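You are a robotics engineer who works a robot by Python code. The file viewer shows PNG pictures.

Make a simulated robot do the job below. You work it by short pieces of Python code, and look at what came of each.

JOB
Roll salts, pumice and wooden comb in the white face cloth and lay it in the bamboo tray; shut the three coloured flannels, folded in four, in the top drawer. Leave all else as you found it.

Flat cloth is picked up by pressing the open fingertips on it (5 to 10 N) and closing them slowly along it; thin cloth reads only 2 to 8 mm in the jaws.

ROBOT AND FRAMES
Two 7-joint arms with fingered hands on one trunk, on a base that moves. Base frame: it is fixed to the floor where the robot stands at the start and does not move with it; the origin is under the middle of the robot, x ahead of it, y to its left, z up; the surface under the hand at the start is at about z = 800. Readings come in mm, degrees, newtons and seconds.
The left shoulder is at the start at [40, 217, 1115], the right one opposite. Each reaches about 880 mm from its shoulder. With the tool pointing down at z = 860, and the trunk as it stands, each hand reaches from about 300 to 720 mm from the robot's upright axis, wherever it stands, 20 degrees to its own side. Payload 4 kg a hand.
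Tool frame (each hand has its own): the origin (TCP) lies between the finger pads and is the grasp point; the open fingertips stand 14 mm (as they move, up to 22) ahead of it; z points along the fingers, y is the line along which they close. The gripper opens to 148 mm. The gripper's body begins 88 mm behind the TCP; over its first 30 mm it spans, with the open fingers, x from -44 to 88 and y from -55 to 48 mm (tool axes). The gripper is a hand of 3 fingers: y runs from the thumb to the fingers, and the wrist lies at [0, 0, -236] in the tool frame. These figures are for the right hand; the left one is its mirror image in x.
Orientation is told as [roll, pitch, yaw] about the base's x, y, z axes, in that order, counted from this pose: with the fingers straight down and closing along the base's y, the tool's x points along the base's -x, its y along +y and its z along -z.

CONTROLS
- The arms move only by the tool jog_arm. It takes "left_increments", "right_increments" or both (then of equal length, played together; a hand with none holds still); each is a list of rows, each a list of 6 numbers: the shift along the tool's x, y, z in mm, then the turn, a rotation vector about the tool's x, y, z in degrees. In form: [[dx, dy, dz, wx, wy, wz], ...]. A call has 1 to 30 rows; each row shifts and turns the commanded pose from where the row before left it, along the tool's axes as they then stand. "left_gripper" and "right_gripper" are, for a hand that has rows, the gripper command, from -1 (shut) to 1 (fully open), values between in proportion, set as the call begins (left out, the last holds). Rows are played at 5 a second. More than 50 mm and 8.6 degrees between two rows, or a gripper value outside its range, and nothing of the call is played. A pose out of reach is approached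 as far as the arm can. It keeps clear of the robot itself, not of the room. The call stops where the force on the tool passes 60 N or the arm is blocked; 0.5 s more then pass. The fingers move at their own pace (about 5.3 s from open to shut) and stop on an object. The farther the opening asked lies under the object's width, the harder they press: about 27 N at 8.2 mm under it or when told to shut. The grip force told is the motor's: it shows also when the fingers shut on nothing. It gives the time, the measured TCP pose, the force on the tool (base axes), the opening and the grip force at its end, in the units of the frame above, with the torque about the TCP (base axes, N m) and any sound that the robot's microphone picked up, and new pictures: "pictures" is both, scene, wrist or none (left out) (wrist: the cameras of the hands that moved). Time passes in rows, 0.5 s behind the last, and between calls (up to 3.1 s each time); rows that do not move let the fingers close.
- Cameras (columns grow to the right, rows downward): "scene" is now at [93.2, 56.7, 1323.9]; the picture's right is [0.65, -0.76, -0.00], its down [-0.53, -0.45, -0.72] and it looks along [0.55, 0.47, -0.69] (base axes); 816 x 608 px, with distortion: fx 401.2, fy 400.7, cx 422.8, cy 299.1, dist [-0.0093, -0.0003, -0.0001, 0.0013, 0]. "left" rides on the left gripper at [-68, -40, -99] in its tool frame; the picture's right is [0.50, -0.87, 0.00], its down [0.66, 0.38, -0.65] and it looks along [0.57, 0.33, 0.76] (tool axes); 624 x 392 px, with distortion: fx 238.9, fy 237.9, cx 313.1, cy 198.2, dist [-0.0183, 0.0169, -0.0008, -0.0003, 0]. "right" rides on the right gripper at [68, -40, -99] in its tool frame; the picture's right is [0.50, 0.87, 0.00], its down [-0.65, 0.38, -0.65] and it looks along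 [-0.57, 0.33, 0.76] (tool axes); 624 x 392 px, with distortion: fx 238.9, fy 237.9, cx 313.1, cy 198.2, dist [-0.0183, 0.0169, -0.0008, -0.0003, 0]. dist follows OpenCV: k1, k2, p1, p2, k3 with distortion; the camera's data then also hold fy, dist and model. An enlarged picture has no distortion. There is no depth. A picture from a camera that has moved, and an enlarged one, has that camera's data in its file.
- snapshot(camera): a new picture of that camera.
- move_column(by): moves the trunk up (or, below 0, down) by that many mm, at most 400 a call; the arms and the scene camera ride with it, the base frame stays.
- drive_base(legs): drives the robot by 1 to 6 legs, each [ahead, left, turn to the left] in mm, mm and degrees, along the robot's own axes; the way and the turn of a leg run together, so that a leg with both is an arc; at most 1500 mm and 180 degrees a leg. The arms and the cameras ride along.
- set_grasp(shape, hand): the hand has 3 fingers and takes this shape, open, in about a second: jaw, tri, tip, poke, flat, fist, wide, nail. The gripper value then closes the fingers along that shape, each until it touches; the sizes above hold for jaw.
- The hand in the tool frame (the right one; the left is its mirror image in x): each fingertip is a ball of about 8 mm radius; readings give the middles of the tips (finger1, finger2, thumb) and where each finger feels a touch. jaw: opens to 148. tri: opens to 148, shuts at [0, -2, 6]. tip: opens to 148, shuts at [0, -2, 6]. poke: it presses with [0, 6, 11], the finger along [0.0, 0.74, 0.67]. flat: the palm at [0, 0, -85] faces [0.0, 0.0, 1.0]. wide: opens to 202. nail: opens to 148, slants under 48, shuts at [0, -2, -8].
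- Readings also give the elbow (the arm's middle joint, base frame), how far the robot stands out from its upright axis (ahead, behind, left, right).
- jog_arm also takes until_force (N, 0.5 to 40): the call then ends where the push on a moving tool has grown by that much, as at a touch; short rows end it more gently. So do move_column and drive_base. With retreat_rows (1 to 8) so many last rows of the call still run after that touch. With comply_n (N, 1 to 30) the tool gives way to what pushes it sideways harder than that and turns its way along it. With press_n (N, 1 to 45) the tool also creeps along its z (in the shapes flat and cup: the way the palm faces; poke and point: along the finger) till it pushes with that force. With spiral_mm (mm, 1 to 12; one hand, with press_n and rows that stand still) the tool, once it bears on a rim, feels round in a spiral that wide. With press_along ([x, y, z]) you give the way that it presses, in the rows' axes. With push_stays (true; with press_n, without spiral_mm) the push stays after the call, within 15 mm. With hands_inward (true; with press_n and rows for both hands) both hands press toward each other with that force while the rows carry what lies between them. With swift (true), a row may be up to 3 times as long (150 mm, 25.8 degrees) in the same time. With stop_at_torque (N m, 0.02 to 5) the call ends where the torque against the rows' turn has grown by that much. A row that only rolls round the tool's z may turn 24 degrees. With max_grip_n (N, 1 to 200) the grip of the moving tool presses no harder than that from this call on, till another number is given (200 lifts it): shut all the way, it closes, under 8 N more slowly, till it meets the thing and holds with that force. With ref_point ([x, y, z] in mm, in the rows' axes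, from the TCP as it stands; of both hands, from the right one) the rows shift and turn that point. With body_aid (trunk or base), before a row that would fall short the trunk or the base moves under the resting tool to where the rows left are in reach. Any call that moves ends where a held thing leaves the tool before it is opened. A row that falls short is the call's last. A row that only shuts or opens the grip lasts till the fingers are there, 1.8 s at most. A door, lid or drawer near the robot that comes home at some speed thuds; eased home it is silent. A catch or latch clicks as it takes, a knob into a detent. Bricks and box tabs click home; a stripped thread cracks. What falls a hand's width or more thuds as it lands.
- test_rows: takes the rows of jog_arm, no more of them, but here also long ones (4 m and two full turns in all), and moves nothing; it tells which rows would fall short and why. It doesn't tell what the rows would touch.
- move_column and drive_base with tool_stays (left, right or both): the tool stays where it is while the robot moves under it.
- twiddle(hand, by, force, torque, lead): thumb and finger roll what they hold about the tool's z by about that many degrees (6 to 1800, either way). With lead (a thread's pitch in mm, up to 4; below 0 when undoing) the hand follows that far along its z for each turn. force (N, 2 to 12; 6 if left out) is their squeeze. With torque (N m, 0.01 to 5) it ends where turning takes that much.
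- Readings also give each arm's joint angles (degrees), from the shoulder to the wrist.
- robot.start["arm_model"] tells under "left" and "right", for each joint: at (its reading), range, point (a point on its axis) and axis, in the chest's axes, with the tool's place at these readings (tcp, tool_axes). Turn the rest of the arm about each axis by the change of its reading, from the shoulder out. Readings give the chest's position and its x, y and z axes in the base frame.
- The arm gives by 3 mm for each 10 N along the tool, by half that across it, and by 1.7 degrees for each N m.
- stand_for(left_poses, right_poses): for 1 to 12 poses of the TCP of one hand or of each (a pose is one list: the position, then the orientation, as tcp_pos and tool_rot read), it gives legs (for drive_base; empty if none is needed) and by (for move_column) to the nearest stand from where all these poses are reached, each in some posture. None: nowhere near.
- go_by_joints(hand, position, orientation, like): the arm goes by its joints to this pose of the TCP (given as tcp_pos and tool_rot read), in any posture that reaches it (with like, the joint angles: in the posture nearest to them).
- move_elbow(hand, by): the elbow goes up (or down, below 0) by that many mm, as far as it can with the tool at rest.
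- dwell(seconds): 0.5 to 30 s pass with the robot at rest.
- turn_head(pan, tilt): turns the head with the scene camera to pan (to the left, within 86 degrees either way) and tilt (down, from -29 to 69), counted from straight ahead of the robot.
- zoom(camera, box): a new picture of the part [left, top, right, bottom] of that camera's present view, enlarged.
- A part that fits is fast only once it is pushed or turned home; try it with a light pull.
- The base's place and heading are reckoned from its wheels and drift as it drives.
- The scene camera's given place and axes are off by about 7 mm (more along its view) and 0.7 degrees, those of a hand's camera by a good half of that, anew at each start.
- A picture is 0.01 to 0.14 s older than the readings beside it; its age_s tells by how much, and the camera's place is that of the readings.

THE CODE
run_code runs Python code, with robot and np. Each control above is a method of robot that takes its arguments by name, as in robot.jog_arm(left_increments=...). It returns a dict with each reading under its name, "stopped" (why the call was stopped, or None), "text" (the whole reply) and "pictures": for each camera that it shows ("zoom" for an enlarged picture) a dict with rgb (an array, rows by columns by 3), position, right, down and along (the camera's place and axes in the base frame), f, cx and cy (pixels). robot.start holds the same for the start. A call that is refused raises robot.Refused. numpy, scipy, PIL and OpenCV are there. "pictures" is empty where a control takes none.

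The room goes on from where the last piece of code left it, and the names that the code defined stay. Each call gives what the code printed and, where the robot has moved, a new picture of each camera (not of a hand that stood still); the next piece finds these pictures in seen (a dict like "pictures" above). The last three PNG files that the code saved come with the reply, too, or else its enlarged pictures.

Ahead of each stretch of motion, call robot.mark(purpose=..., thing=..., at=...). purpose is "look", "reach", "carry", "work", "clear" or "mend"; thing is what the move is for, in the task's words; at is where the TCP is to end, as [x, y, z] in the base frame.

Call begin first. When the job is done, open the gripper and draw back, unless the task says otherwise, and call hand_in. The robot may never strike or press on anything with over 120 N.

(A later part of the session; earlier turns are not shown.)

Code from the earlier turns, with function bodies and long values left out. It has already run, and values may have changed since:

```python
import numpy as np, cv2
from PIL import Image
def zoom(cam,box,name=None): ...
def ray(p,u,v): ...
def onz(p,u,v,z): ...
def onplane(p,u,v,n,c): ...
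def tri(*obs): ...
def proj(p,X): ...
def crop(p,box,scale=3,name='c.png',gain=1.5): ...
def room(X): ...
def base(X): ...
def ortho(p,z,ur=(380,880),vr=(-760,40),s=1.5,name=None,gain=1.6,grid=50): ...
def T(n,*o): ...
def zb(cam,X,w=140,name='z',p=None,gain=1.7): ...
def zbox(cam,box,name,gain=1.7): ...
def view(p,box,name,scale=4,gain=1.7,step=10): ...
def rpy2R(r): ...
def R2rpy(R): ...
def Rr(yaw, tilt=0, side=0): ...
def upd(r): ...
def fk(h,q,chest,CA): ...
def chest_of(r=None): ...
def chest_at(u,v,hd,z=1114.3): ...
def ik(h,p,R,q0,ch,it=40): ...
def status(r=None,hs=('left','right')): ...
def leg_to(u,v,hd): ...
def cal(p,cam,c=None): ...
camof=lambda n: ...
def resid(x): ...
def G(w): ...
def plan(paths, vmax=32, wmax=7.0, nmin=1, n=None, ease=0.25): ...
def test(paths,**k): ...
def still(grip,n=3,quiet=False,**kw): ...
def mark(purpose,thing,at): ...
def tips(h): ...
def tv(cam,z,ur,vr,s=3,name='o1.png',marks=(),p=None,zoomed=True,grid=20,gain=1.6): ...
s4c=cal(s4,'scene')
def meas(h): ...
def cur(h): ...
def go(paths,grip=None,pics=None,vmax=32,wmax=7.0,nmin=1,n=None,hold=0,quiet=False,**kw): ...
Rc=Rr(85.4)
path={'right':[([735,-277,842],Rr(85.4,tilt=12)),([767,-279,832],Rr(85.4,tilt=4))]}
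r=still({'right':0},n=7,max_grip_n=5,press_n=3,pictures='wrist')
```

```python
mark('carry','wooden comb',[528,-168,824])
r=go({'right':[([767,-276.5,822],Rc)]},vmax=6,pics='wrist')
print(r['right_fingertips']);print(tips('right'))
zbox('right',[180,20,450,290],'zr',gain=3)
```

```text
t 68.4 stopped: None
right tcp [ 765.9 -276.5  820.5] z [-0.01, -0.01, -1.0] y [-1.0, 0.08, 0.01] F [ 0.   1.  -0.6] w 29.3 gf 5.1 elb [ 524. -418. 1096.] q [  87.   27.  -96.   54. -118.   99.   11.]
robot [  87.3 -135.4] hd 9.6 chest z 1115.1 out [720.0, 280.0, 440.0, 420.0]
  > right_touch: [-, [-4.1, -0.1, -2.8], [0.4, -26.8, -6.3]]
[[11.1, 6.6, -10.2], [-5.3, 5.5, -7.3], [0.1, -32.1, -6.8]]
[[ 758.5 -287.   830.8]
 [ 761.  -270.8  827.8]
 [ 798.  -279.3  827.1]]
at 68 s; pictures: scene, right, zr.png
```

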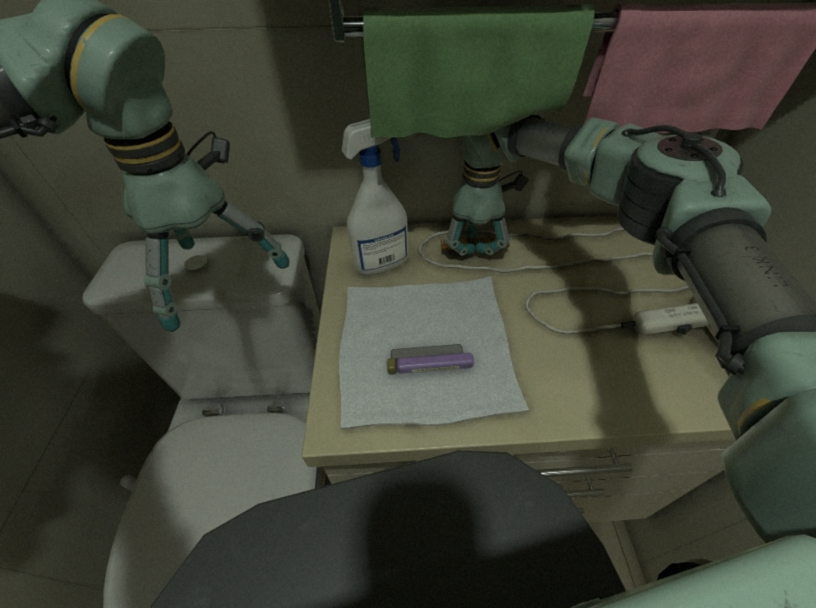

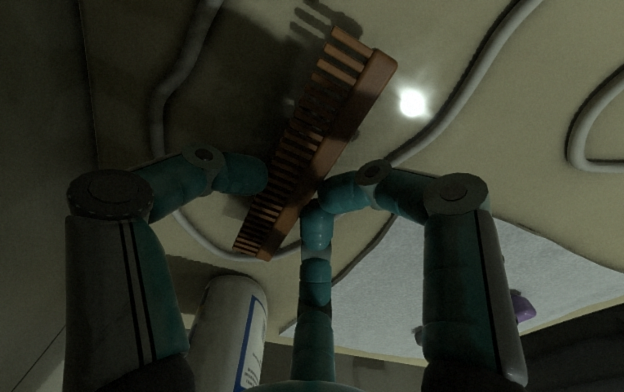

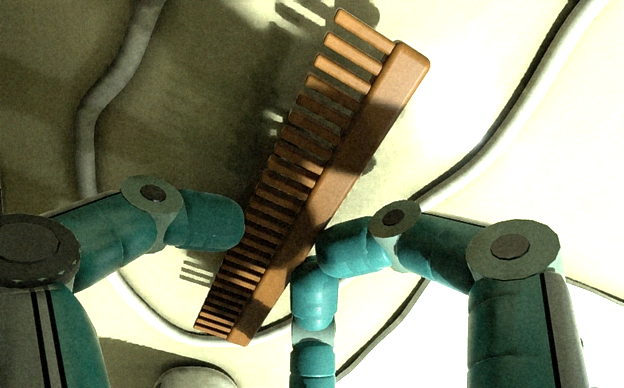

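```python
pc=cal(seen['right'],'right');p,R=meas('right')
def tool_pt(pc,u,v,zt,h='right'):
    p,R=meas(h);X=onplane(pc,u,v,R[:,2],R[:,2]@p+zt);return R.T@(X-p)
cs=[tool_pt(pc,*uv,zt) for uv,zt in [((398,62),-6),((268,259),-6),((336,26),-3),((234,247),-3)]]
print(np.array(cs))
path={'right':[([700,-265,838],Rr(86,tilt=8)),([570,-190,848],Rr(90)),([524,-168,836],Rr(90))]}
r=go(path,vmax=20,pics='both')
print(r['right_fingertips']);print(tips('right'))
tv('right',826,(470,600),(-260,-80),s=4,name='o1.png',gain=2.2)
```

```text
[[ 69.   -6.1  -6. ]
 [-58.    0.5  -6. ]
 [ 66.6 -29.6  -3. ]
 [-61.1 -21.9  -3. ]]
t 72.4 stopped: None
right tcp [ 522.7 -169.1  836.5] z [-0.0, 0.0, -1.0] y [-1.0, -0.0, 0.0] F [ 0.3  1.1 -0.8] w 29.3 gf 5.3 elb [ 515.  -449.8 1090. ] q [  86.   32.  -93.  118. -129.  106.   62.]
robot [  87.3 -135.4] hd 9.6 chest z 1115.1 out [620.0, 280.0, 440.0, 450.0]
  > right_touch: [-, [-2.6, 0.2, -3.6], [-0.3, -26.6, -6.4]]
[[11.1, 6.6, -10.2], [-4.6, 6.0, -8.8], [0.1, -32.1, -6.8]]
[[ 516.1 -180.3  846.7]
 [ 516.7 -164.6  845.3]
 [ 554.8 -169.2  843.3]]
at 73 s; pictures: scene, right, o1.png
```

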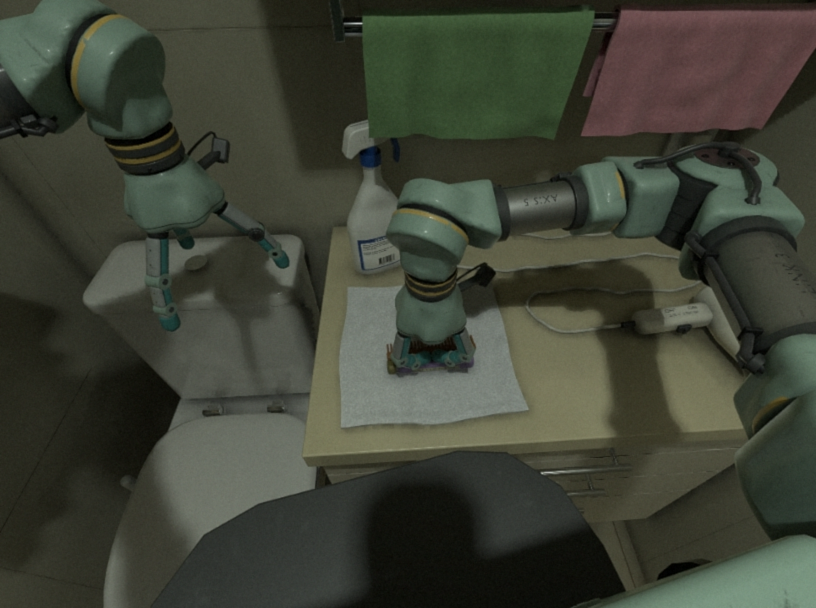

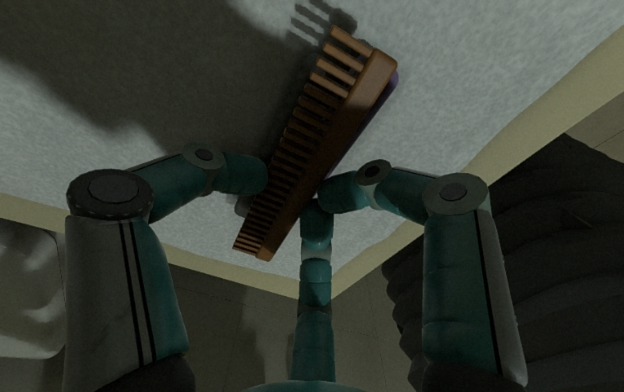

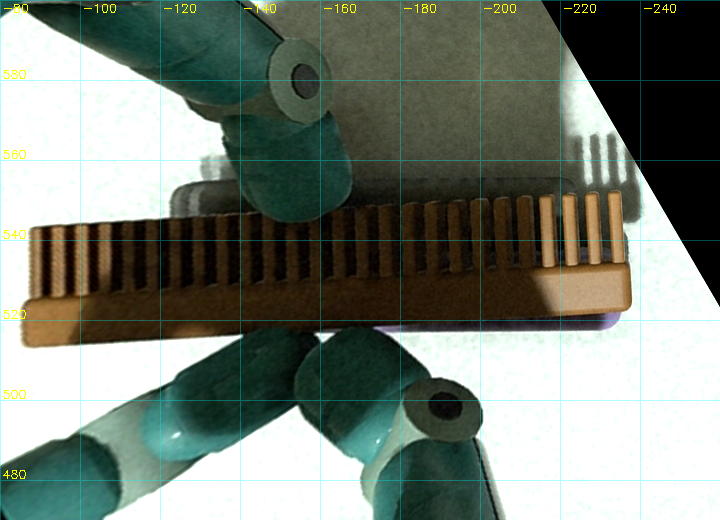

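```python
Rq=Rr(86.8)
r=go({'right':[([523,-164,829],Rq),([523,-164,821],Rq)]},vmax=4,until_force=3)
mark('clear','wooden comb',[505,-215,880])
r=still({'right':52},n=4,quiet=True)
r=go({'right':[([523,-164,842],Rq),([495,-235,880],Rr(90))]},vmax=22,quiet=True)
r=upd(robot.set_grasp(shape='jaw',hand='right'));status(r,['right'])
q=zbox('scene',[340,290,500,410],'zq')
```

```text
t 75.1 stopped: stopped in row 6 (right hand): the force on the tool changed by as much as was asked; the commanded pose now lies on the row's line, as far along as the tool got
right tcp [ 523.5 -163.6  824.7] z [-0.0, 0.0, -1.0] y [-1.0, 0.05, 0.0] F [1.5 0.1 2.1] w 29.3 gf 4.7 elb [ 515.5 -443.7 1081. ] q [  84.   31.  -93.  117. -130.  105.   65.]
robot [  87.3 -135.4] hd 9.6 chest z 1115.1 out [620.0, 280.0, 440.0, 440.0]
  > right_touch: [[9.0, -0.6, -5.8], [-3.2, 0.3, -3.2], [-0.5, -27.3, -7.2]]
t 80.2 stopped: None
right tcp [ 494.8 -234.7  878.3] z [0.01, -0.0, -1.0] y [-1.0, 0.01, -0.01] F [ 0.7  1.  -0.3] w 138.1 gf 0.0 elb [ 488.6 -514.3 1118. ] q [  90.   43.  -90.  130. -126.  109.   61.]
robot [  87.3 -135.4] hd 9.6 chest z 1115.1 out [620.0, 280.0, 440.0, 510.0]
at 80 s; pictures: scene, right, zq.png
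```

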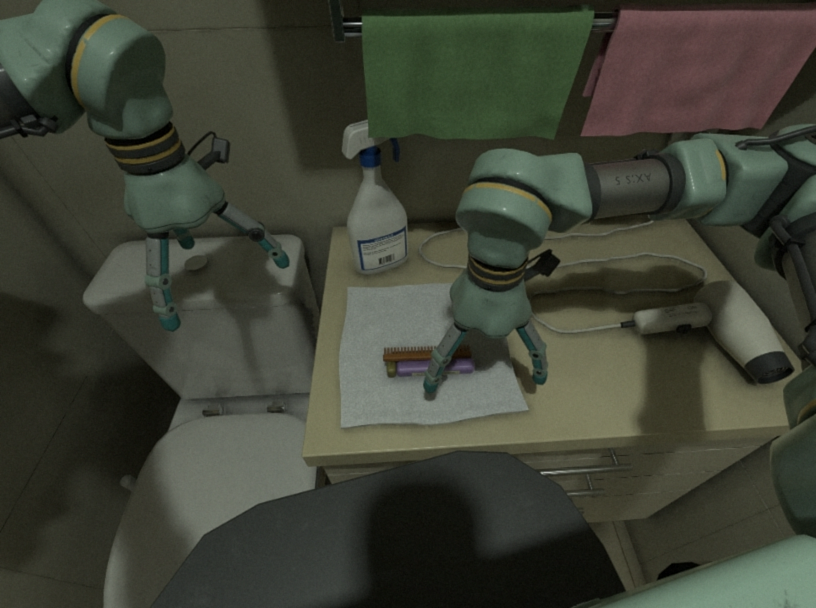

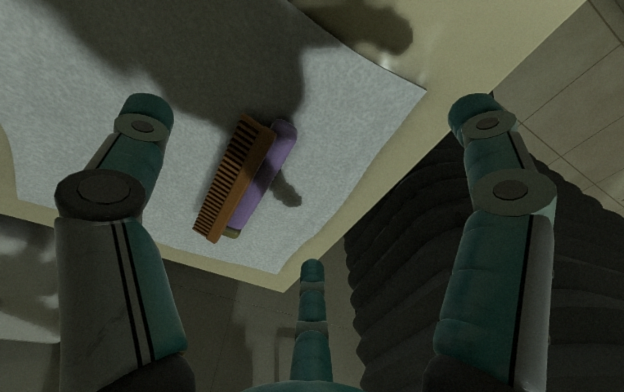

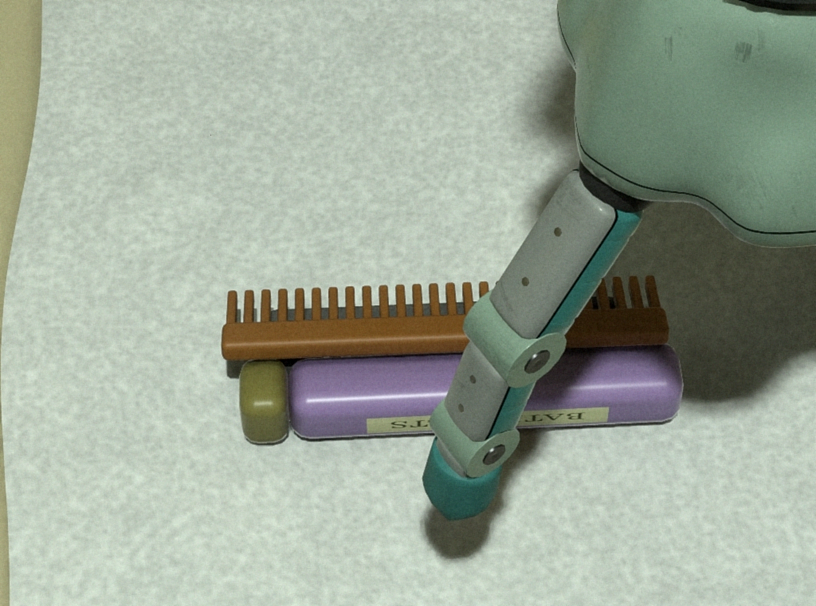

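```python
tv('scene',816,(420,620),(-320,-20),s=3,name='o1.png')
tv('right',816,(420,620),(-320,-20),s=3,name='o2.png',zoomed=False)
tv('scene',803,(400,730),(-330,0),s=2.5,name='o3.png')
```

```text
at 80 s; pictures: o1.png, o2.png, o3.png
```

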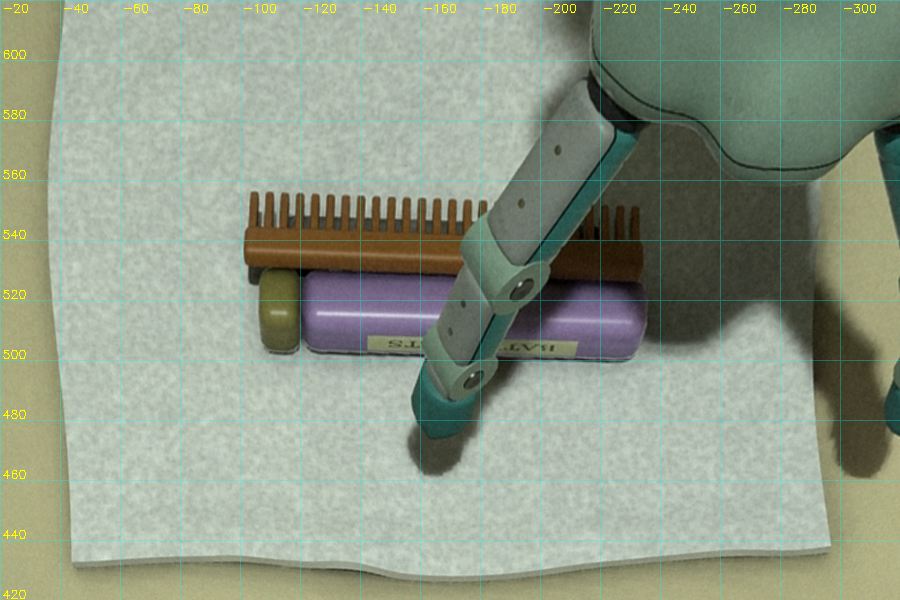

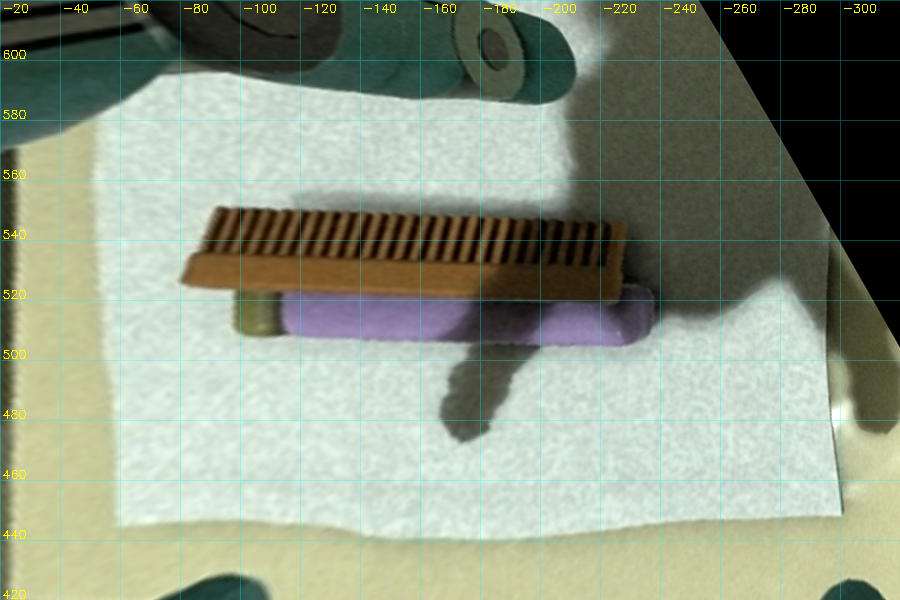

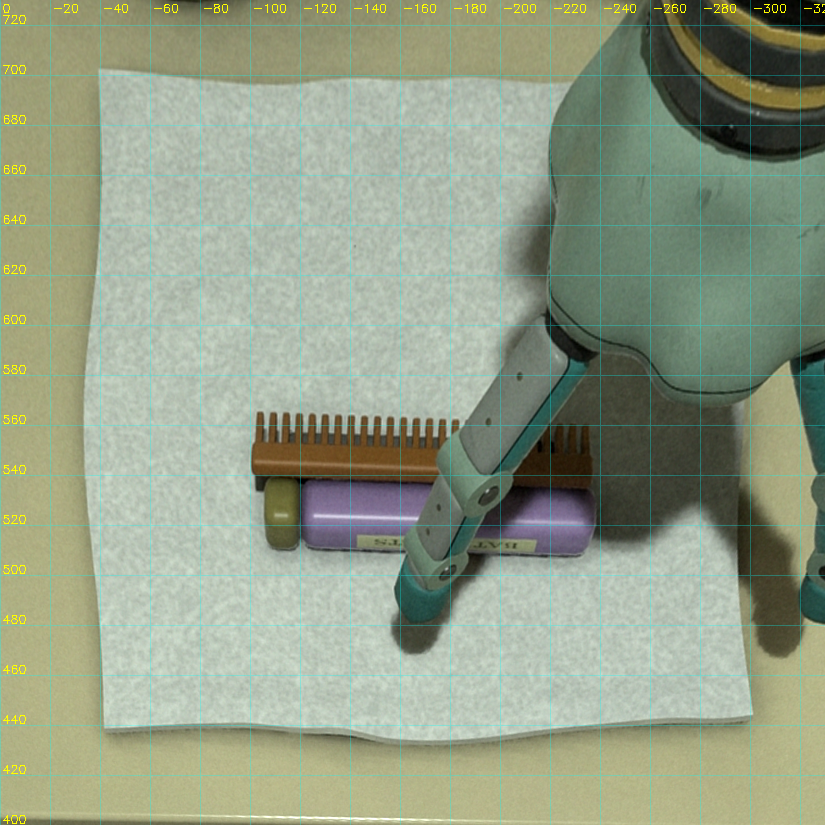

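```python
RL=Rr(60);RR_=Rr(120)
path={'left':[([500,10,900],Rr(40)),([465,-46.5,838],RL)],'right':[([478,-272,868],Rr(108)),([468.5,-291.5,838],RR_)]}
test(path)
mark('reach','white face cloth, near corners',[468.5,-291.5,817])
r=go(path,grip={'left':39,'right':39},n=20,pics='both',max_grip_n=200)
print(tips('left'));print(tips('right'))
tv('left',803.5,(400,540),(-130,10),s=5,name='o1.png',marks=tips('left'),gain=1.3)
tv('right',803.5,(400,540),(-350,-210),s=5,name='o2.png',marks=tips('right'),gain=1.3)
```

```text
10 rows; every row is in reach
left 
left model: err 0.2 elbow min [ 384.7  230.  1062.6] max [ 425.6  296.1 1189.7] q end [  81.   18.  -88.  116. -135.  114.   20.]
right model: err 0.3 elbow min [ 451.7 -568.3 1108.1] max [ 486.5 -516.9 1119.9] q end [  89.   53.  -99.  136. -128.  101.   32.]
t 85.7 stopped: None
left tcp [463.7 -46.3 838.4] z [-0.0, 0.0, -1.0] y [-0.87, 0.5, 0.0] F [0.3 0.4 0. ] w 39.8 gf 0.1 elb [ 426.1  231.3 1067. ] q [  82.   18.  -88.  117. -135.  114.   22.]
right tcp [ 468.9 -292.6  838.4] z [-0.0, -0.0, -1.0] y [-0.87, -0.5, 0.0] F [ 0.1 -0.  -0.3] w 39.7 gf 0.0 elb [ 451.2 -568.8 1108. ] q [  89.   54.  -98.  137. -128.  102.   32.]
robot [  87.3 -135.4] hd 9.6 chest z 1115.1 out [490.0, 280.0, 360.0, 560.0]
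[[463.4 -18.2 833.3]
 [440.6 -60.6 834.2]
 [486.4 -60.1 831.8]]
[[ 468.9 -320.5  832.7]
 [ 445.4 -279.5  832.5]
 [ 491.4 -278.3  832.5]]
at 86 s; pictures: scene, right, left, o1.png, o2.png
```

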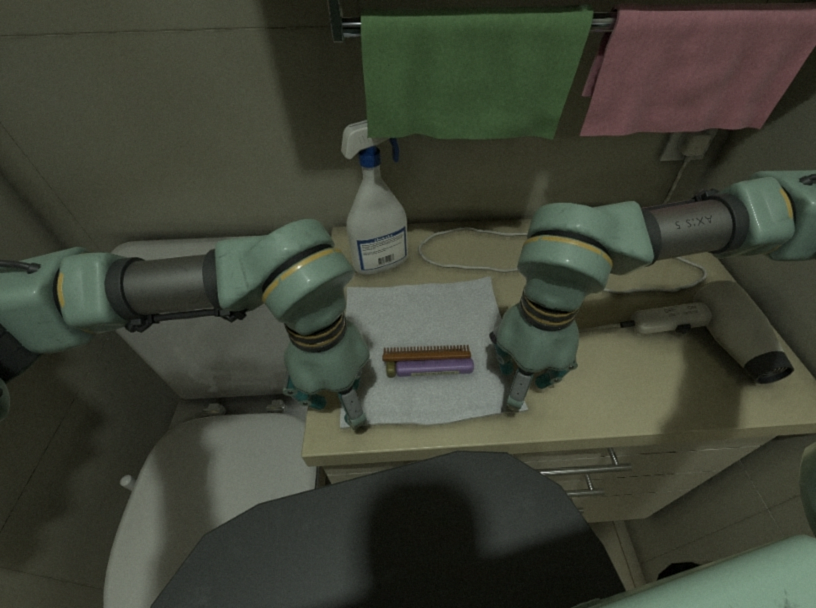

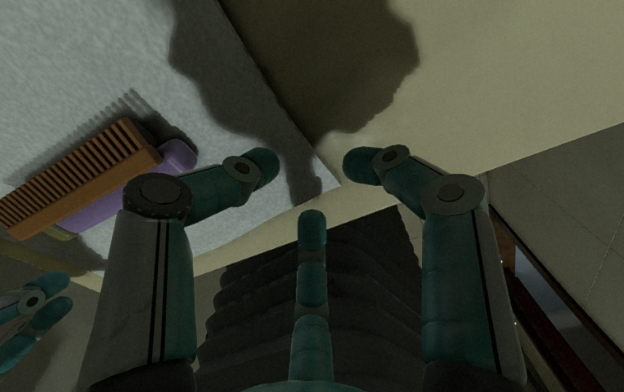

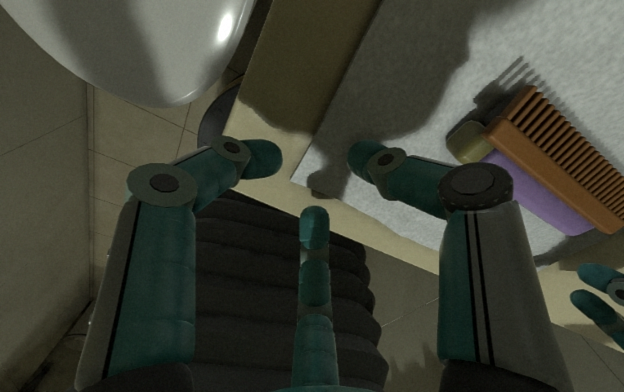

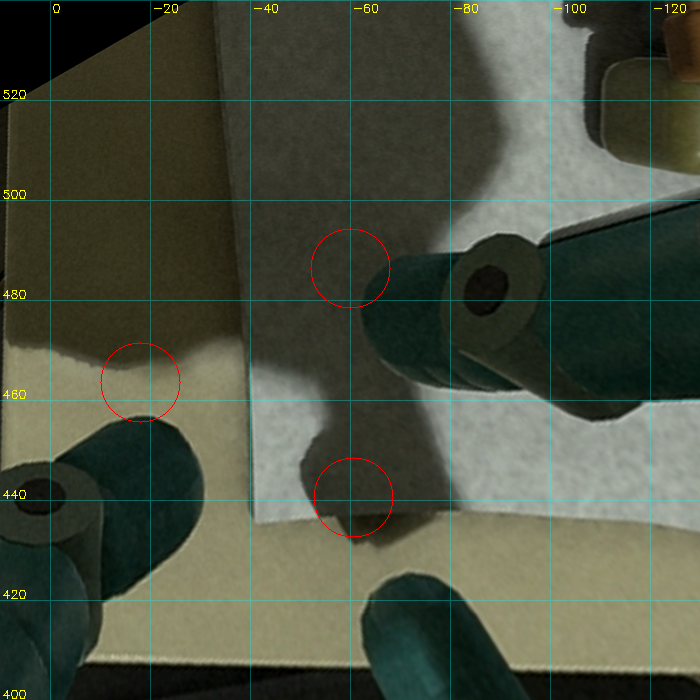

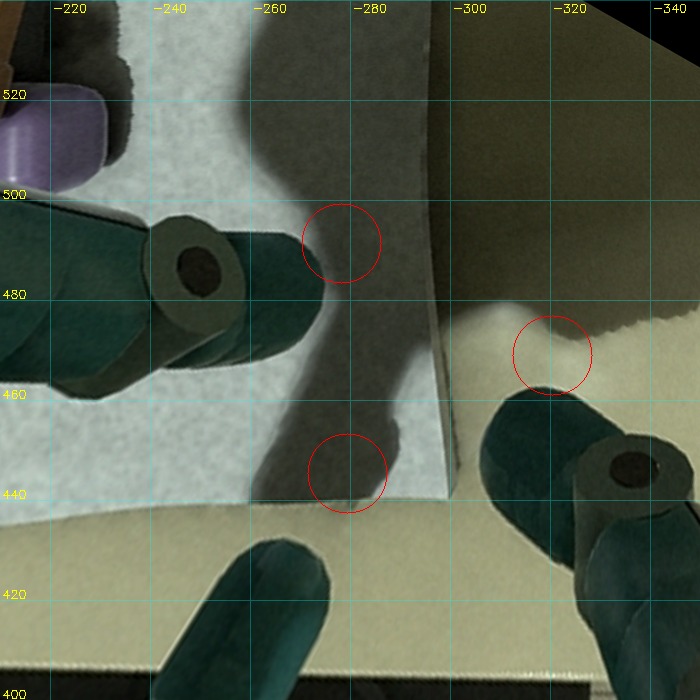

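```python
def show_hands(gain=2.2,box=[200,100,430,290]):
    ims=[]
    for h in('left','right'):
        q=robot.zoom(camera=h,box=box)['pictures']['zoom'];ims.append(np.clip(q['rgb']*float(gain),0,255).astype(np.uint8))
    Image.fromarray(np.hstack(ims)).save('hands.png')
r=go({'left':[([465.5,-46.5,819.5],RL)],'right':[([467.5,-290.5,819.5],RR_)]},vmax=7,quiet=True)
r=still({'left':None,'right':None},n=4,press_n=7)
print(tips('left'));print(tips('right'))
pl,pr=room(meas('left')[0]),room(meas('right')[0])
mark('work','white face cloth, near corners',pr+[0,8,0])
r=go({'left':[(pl+[0,-8,0],meas('left')[1])],'right':[(pr+[0,8,0],meas('right')[1])]},grip={'left':0,'right':0},n=7,hold=3,press_n=7,pics='both')
print(r['left_fingertips'],r['right_fingertips'])
show_hands()
```

```text
t 88.8 stopped: None
left tcp [465.8 -46.6 816.4] z [0.0, -0.0, -1.0] y [-0.87, 0.5, -0.0] F [-0.1 -0.2  8.4] w 39.8 gf 0.0 elb [ 422.9  231.1 1052. ] q [  80.   18.  -90.  116. -137.  111.   22.]
right tcp [ 467.8 -289.8  816.5] z [0.0, 0.0, -1.0] y [-0.87, -0.5, -0.0] F [ 0.2 -0.1  9.9] w 38.2 gf 0.0 elb [ 452.9 -566.2 1094. ] q [  86.   53. -100.  136. -132.  100.   33.]
robot [  87.3 -135.4] hd 9.6 chest z 1115.2 out [490.0, 280.0, 350.0, 560.0]
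[[465.5 -18.5 811.1]
 [441.1 -60.2 810.7]
 [488.5 -60.5 809.8]]
[[ 467.8 -317.8  810.7]
 [ 444.4 -276.7  810.6]
 [ 490.3 -275.5  810.7]]
t 93.7 stopped: None
left tcp [466.1 -53.5 815.6] z [0.0, 0.0, -1.0] y [-0.87, 0.5, -0.0] F [-0.4  2.6  6.9] w 8.2 gf 27.6 elb [ 426.3  224.  1052. ] q [  80.   17.  -90.  115. -137.  112.   22.]
right tcp [ 467.9 -282.6  815.3] z [0.0, 0.0, -1.0] y [-0.87, -0.5, 0.0] F [-0.1 -2.   6.2] w 9.7 gf 27.2 elb [ 458.7 -559.4 1092. ] q [  86.   52.  -99.  136. -132.  100.   34.]
robot [  87.3 -135.4] hd 9.6 chest z 1115.1 out [490.0, 280.0, 350.0, 550.0]
[[-4.8, 1.4, 6.6], [9.9, 1.7, 5.1], [0.2, -13.0, 3.7]] [[1.3, 1.0, 4.7], [-10.4, 0.7, 3.6], [-0.5, -13.9, 4.8]]
at 95 s; pictures: scene, right, left, hands.png
```

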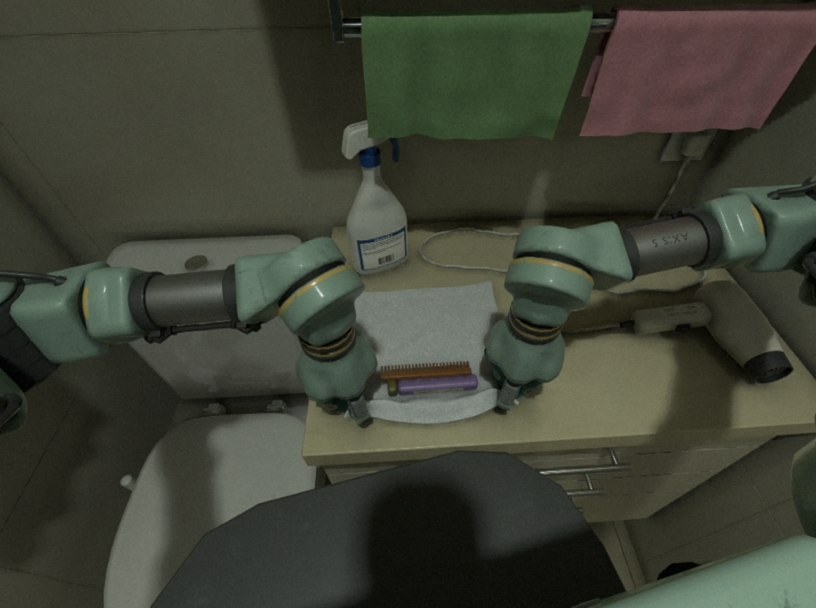

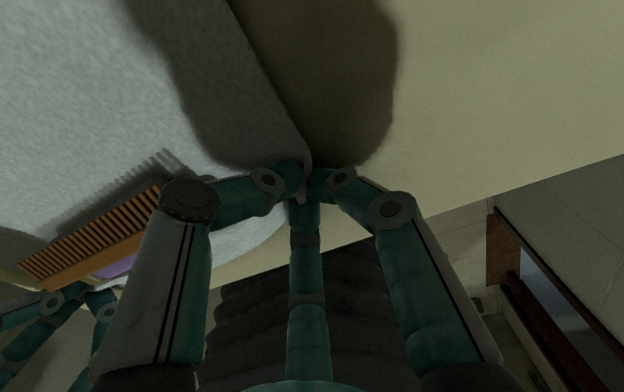

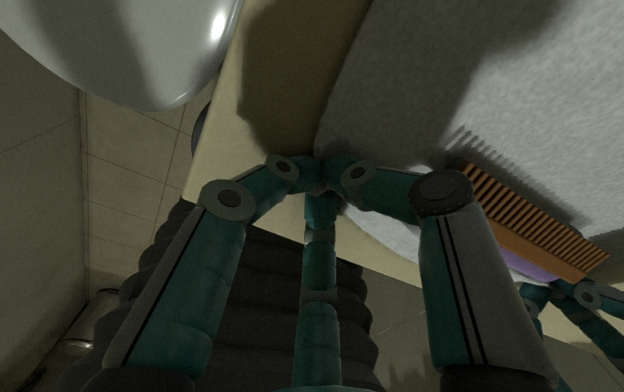

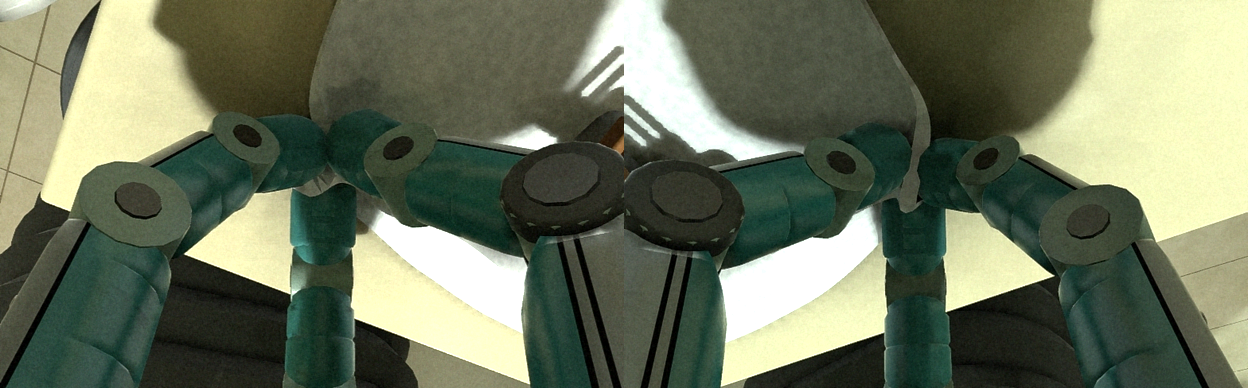

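```python
tv('scene',803,(400,730),(-330,0),s=2.5,name='o3.png',gain=1.4)
q=zbox('scene',[330,330,530,460],'zq',gain=1.4)
print(tips('left'),tips('right'))
```

```text
[[467.3 -48.6 809. ]
 [459.7 -61.2 810.5]
 [477.3 -60.2 811.9]] [[ 467.7 -284.2  810.6]
 [ 462.1 -274.   811.7]
 [ 479.7 -275.3  810.5]]
at 95 s; pictures: o3.png, zq.png
```

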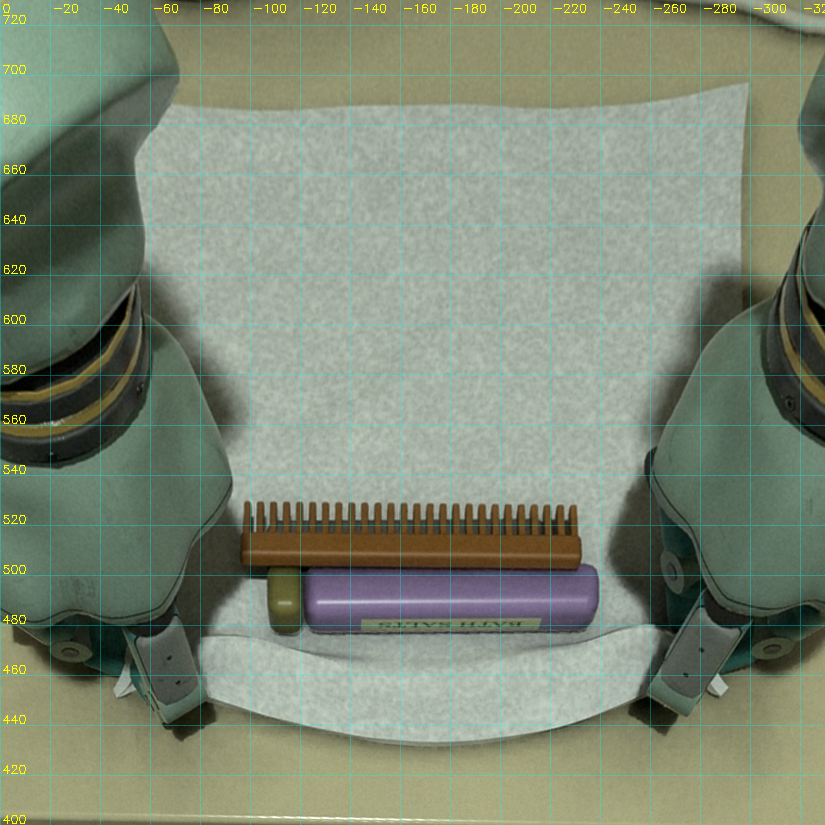

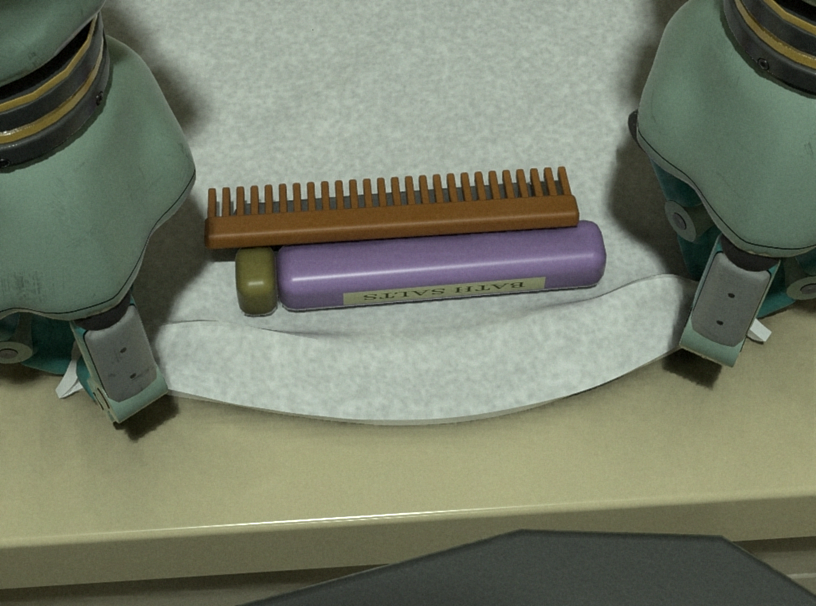

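```python
def gray_ortho(p,z=803,ur=(400,730),vr=(-330,0),s=1.5):
    g=cv2.cvtColor(ortho(p,z,ur=ur,vr=vr,s=s,grid=0,gain=1),cv2.COLOR_RGB2GRAY).astype(np.float32)
    return cv2.GaussianBlur(g,(0,0),1.2)-cv2.GaussianBlur(g,(0,0),6)
now=cal(robot.snapshot(camera='scene')['pictures']['scene'],'scene')
A=gray_ortho(s4c);B=gray_ortho(now);s=1.5
for u in (670,640,610,580,555):
    o=[]
    for v in (-110,-170,-230):
        y=int((730-u)*s);x=int(-v*s);t=B[y-18:y+18,x-35:x+35]
        m=cv2.matchTemplate(A[max(0,y-18-70):y+18+20,x-55:x+55],t,cv2.TM_CCOEFF_NORMED);_,mx,_,loc=cv2.minMaxLoc(m)
        o.append((round((max(0,y-88)+loc[1]-(y-18))/s,1),round((loc[0]-20)/s,1),round(mx,2)))
    print(u,o)
```

```text
670 [(-10.0, 1.3, 0.49), (-10.0, 1.3, 0.62), (-10.7, 0.7, 0.58)]
640 [(-10.0, 1.3, 0.43), (-10.0, 1.3, 0.53), (-10.7, 0.7, 0.38)]
610 [(-9.3, 0.7, 0.59), (-9.3, 0.7, 0.52), (-10.0, 1.3, 0.54)]
580 [(-9.3, 0.7, 0.38), (-8.7, 1.3, 0.68), (-10.0, 1.3, 0.57)]
555 [(8.0, -1.3, 0.36), (-8.0, 1.3, 0.62), (-9.3, 1.3, 0.54)]
at 95 s; pictures: none, as the robot has not moved
```

```python
mark('work','white face cloth, first turn',[530,-285,835])
r=go({'left':[([468,-52,836],RL),([492,-51,856],RL)],'right':[([470,-284,836],RR_),([494,-285,856],RR_)]},vmax=8,pics='both')
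q=zbox('scene',[330,300,530,450],'zq',gain=1.4)
```

```text
t 97.5 stopped: None
left tcp [491.1 -51.9 853.4] z [-0.0, 0.0, -1.0] y [-0.87, 0.5, 0.0] F [-0.1  0.2 -0.6] w 8.2 gf 26.9 elb [ 431.9  221.6 1083. ] q [  84.   16.  -88.  111. -132.  113.   18.]
right tcp [ 493.5 -284.9  853. ] z [-0.0, -0.0, -1.0] y [-0.87, -0.5, 0.0] F [-0.4  0.7 -0.5] w 9.7 gf 27.0 elb [ 458.4 -560.4 1117. ] q [  91.   52.  -97.  132. -126.  103.   28.]
robot [  87.3 -135.4] hd 9.6 chest z 1115.1 out [510.0, 280.0, 340.0, 550.0]
at 98 s; pictures: scene, right, left, zq.png
```

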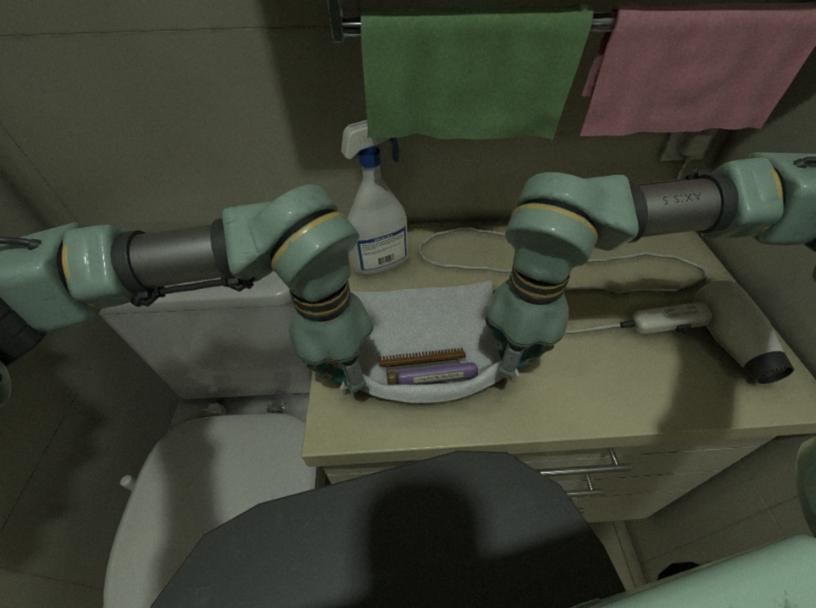

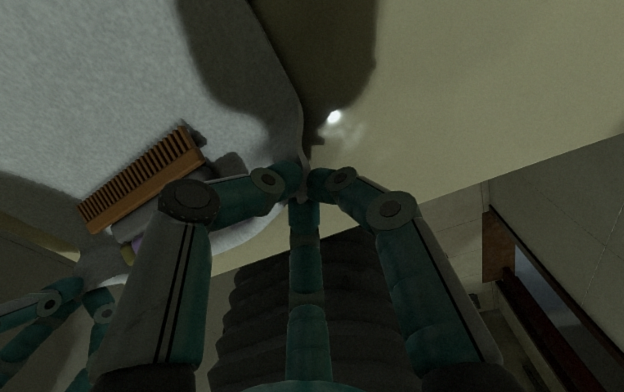

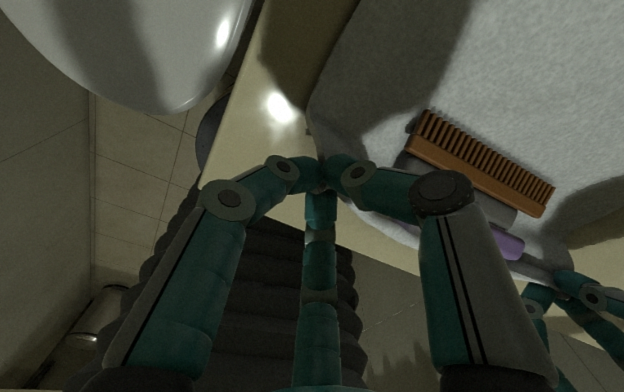

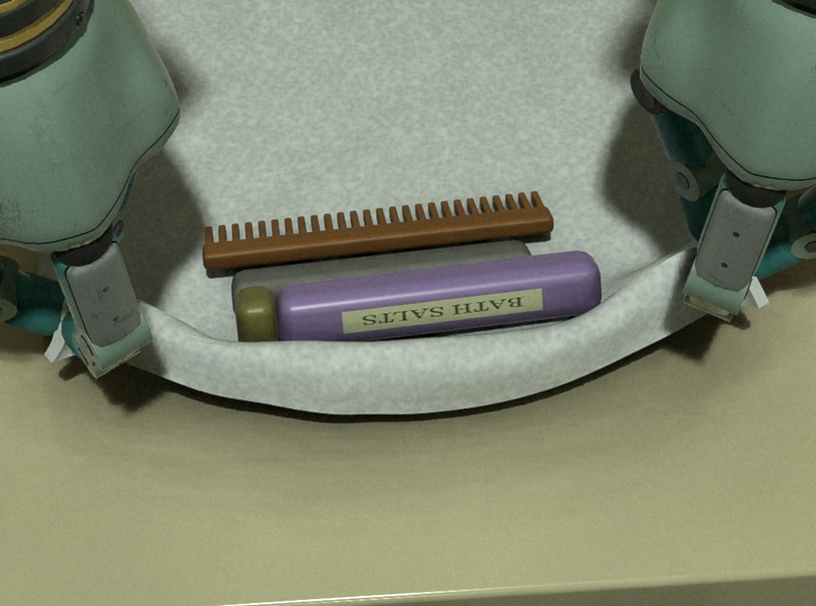

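```python
tv('scene',812,(420,620),(-320,-20),s=3,name='o1.png',gain=1.4)
zbox('left',[380,80,624,300],'zl',gain=2.2)
zbox('right',[30,100,330,300],'zr',gain=2.2)
```

```text
at 98 s; pictures: o1.png, zl.png, zr.png
```

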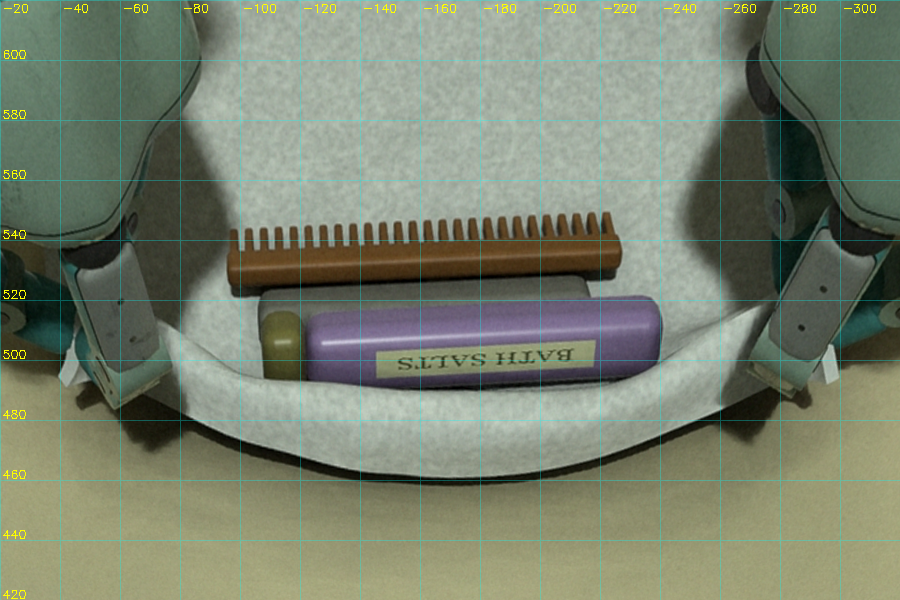

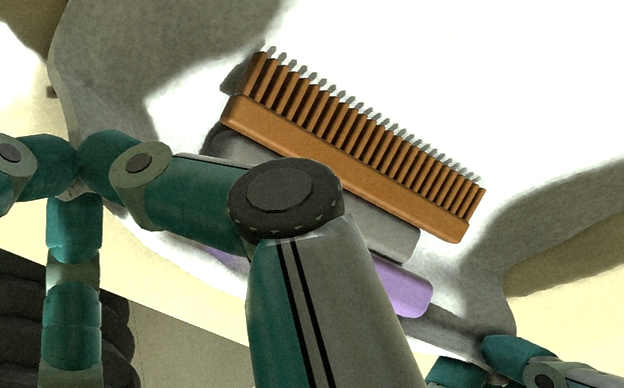

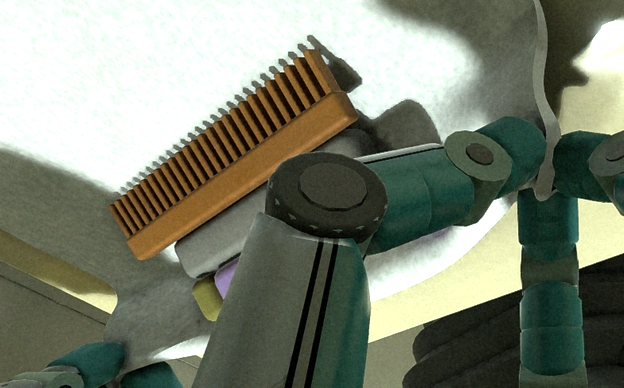

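```python
r=go({'left':[([535,-47,853],RL)],'right':[([537,-290,853],RR_)]},vmax=8,pics='both')
q=zbox('scene',[330,280,530,430],'zq',gain=1.4)
```

```text
t 99.8 stopped: None
left tcp [535.6 -47.  853.1] z [0.0, -0.01, -1.0] y [-0.87, 0.5, -0.01] F [-0.5  0.  -0.1] w 8.2 gf 26.9 elb [ 433.8  217.  1089. ] q [  86.   15.  -89.  102. -130.  110.   10.]
right tcp [ 536.9 -290.1  853. ] z [0.0, -0.0, -1.0] y [-0.87, -0.5, -0.0] F [0.1 0.6 0. ] w 9.7 gf 26.8 elb [ 459.9 -558.7 1120. ] q [  92.   52.  -97.  123. -124.  102.   20.]
robot [  87.3 -135.4] hd 9.6 chest z 1115.1 out [560.0, 280.0, 340.0, 550.0]
at 100 s; pictures: scene, right, left, zq.png
```

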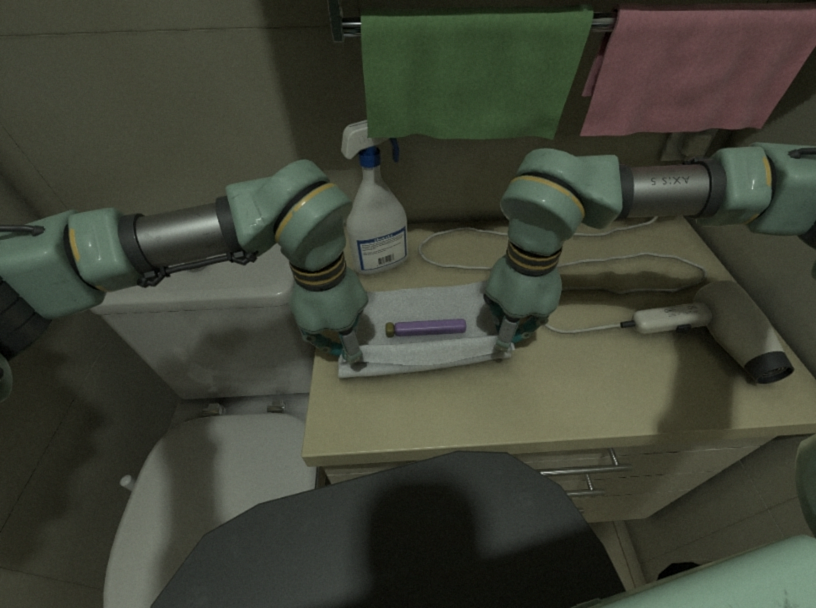

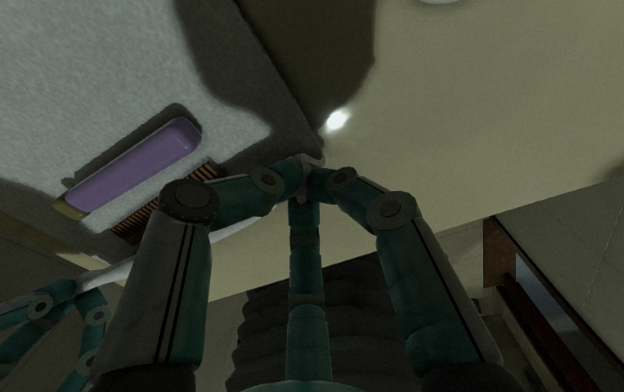

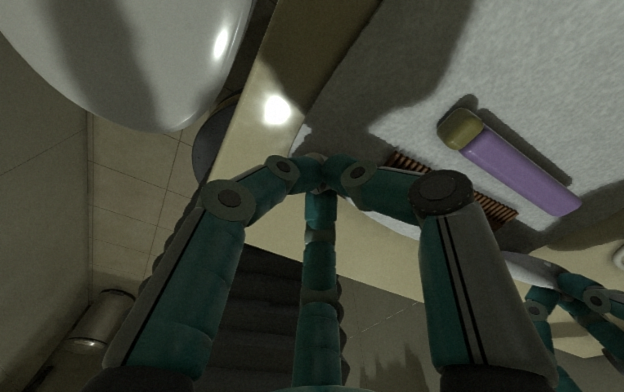

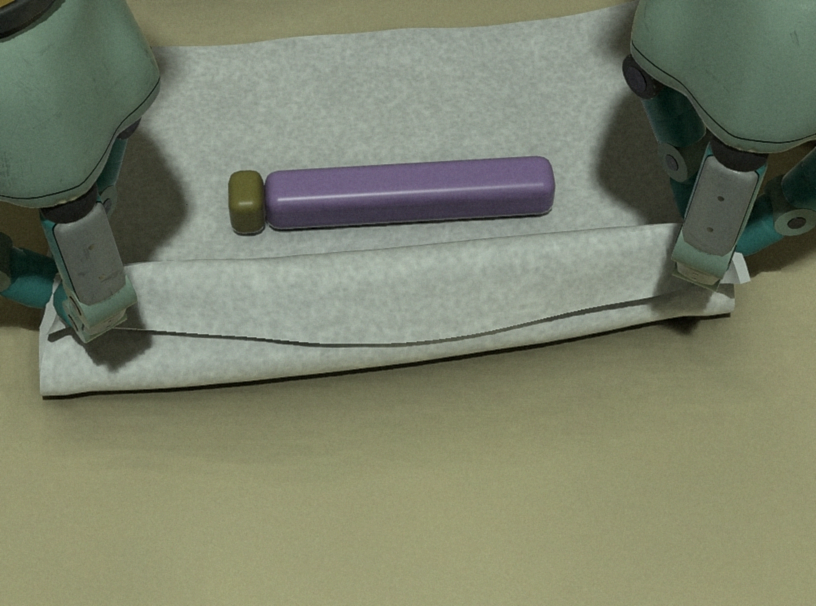

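```python
tv('scene',808,(480,720),(-320,-20),s=3,name='o1.png',gain=1.4)
tv('left',810,(480,660),(-320,-20),s=3,name='o2.png',gain=1.8,zoomed=False)
tv('right',810,(480,660),(-320,-20),s=3,name='o3.png',gain=1.8,zoomed=False)
```

```text
at 106 s; pictures: o1.png, o2.png, o3.png
```

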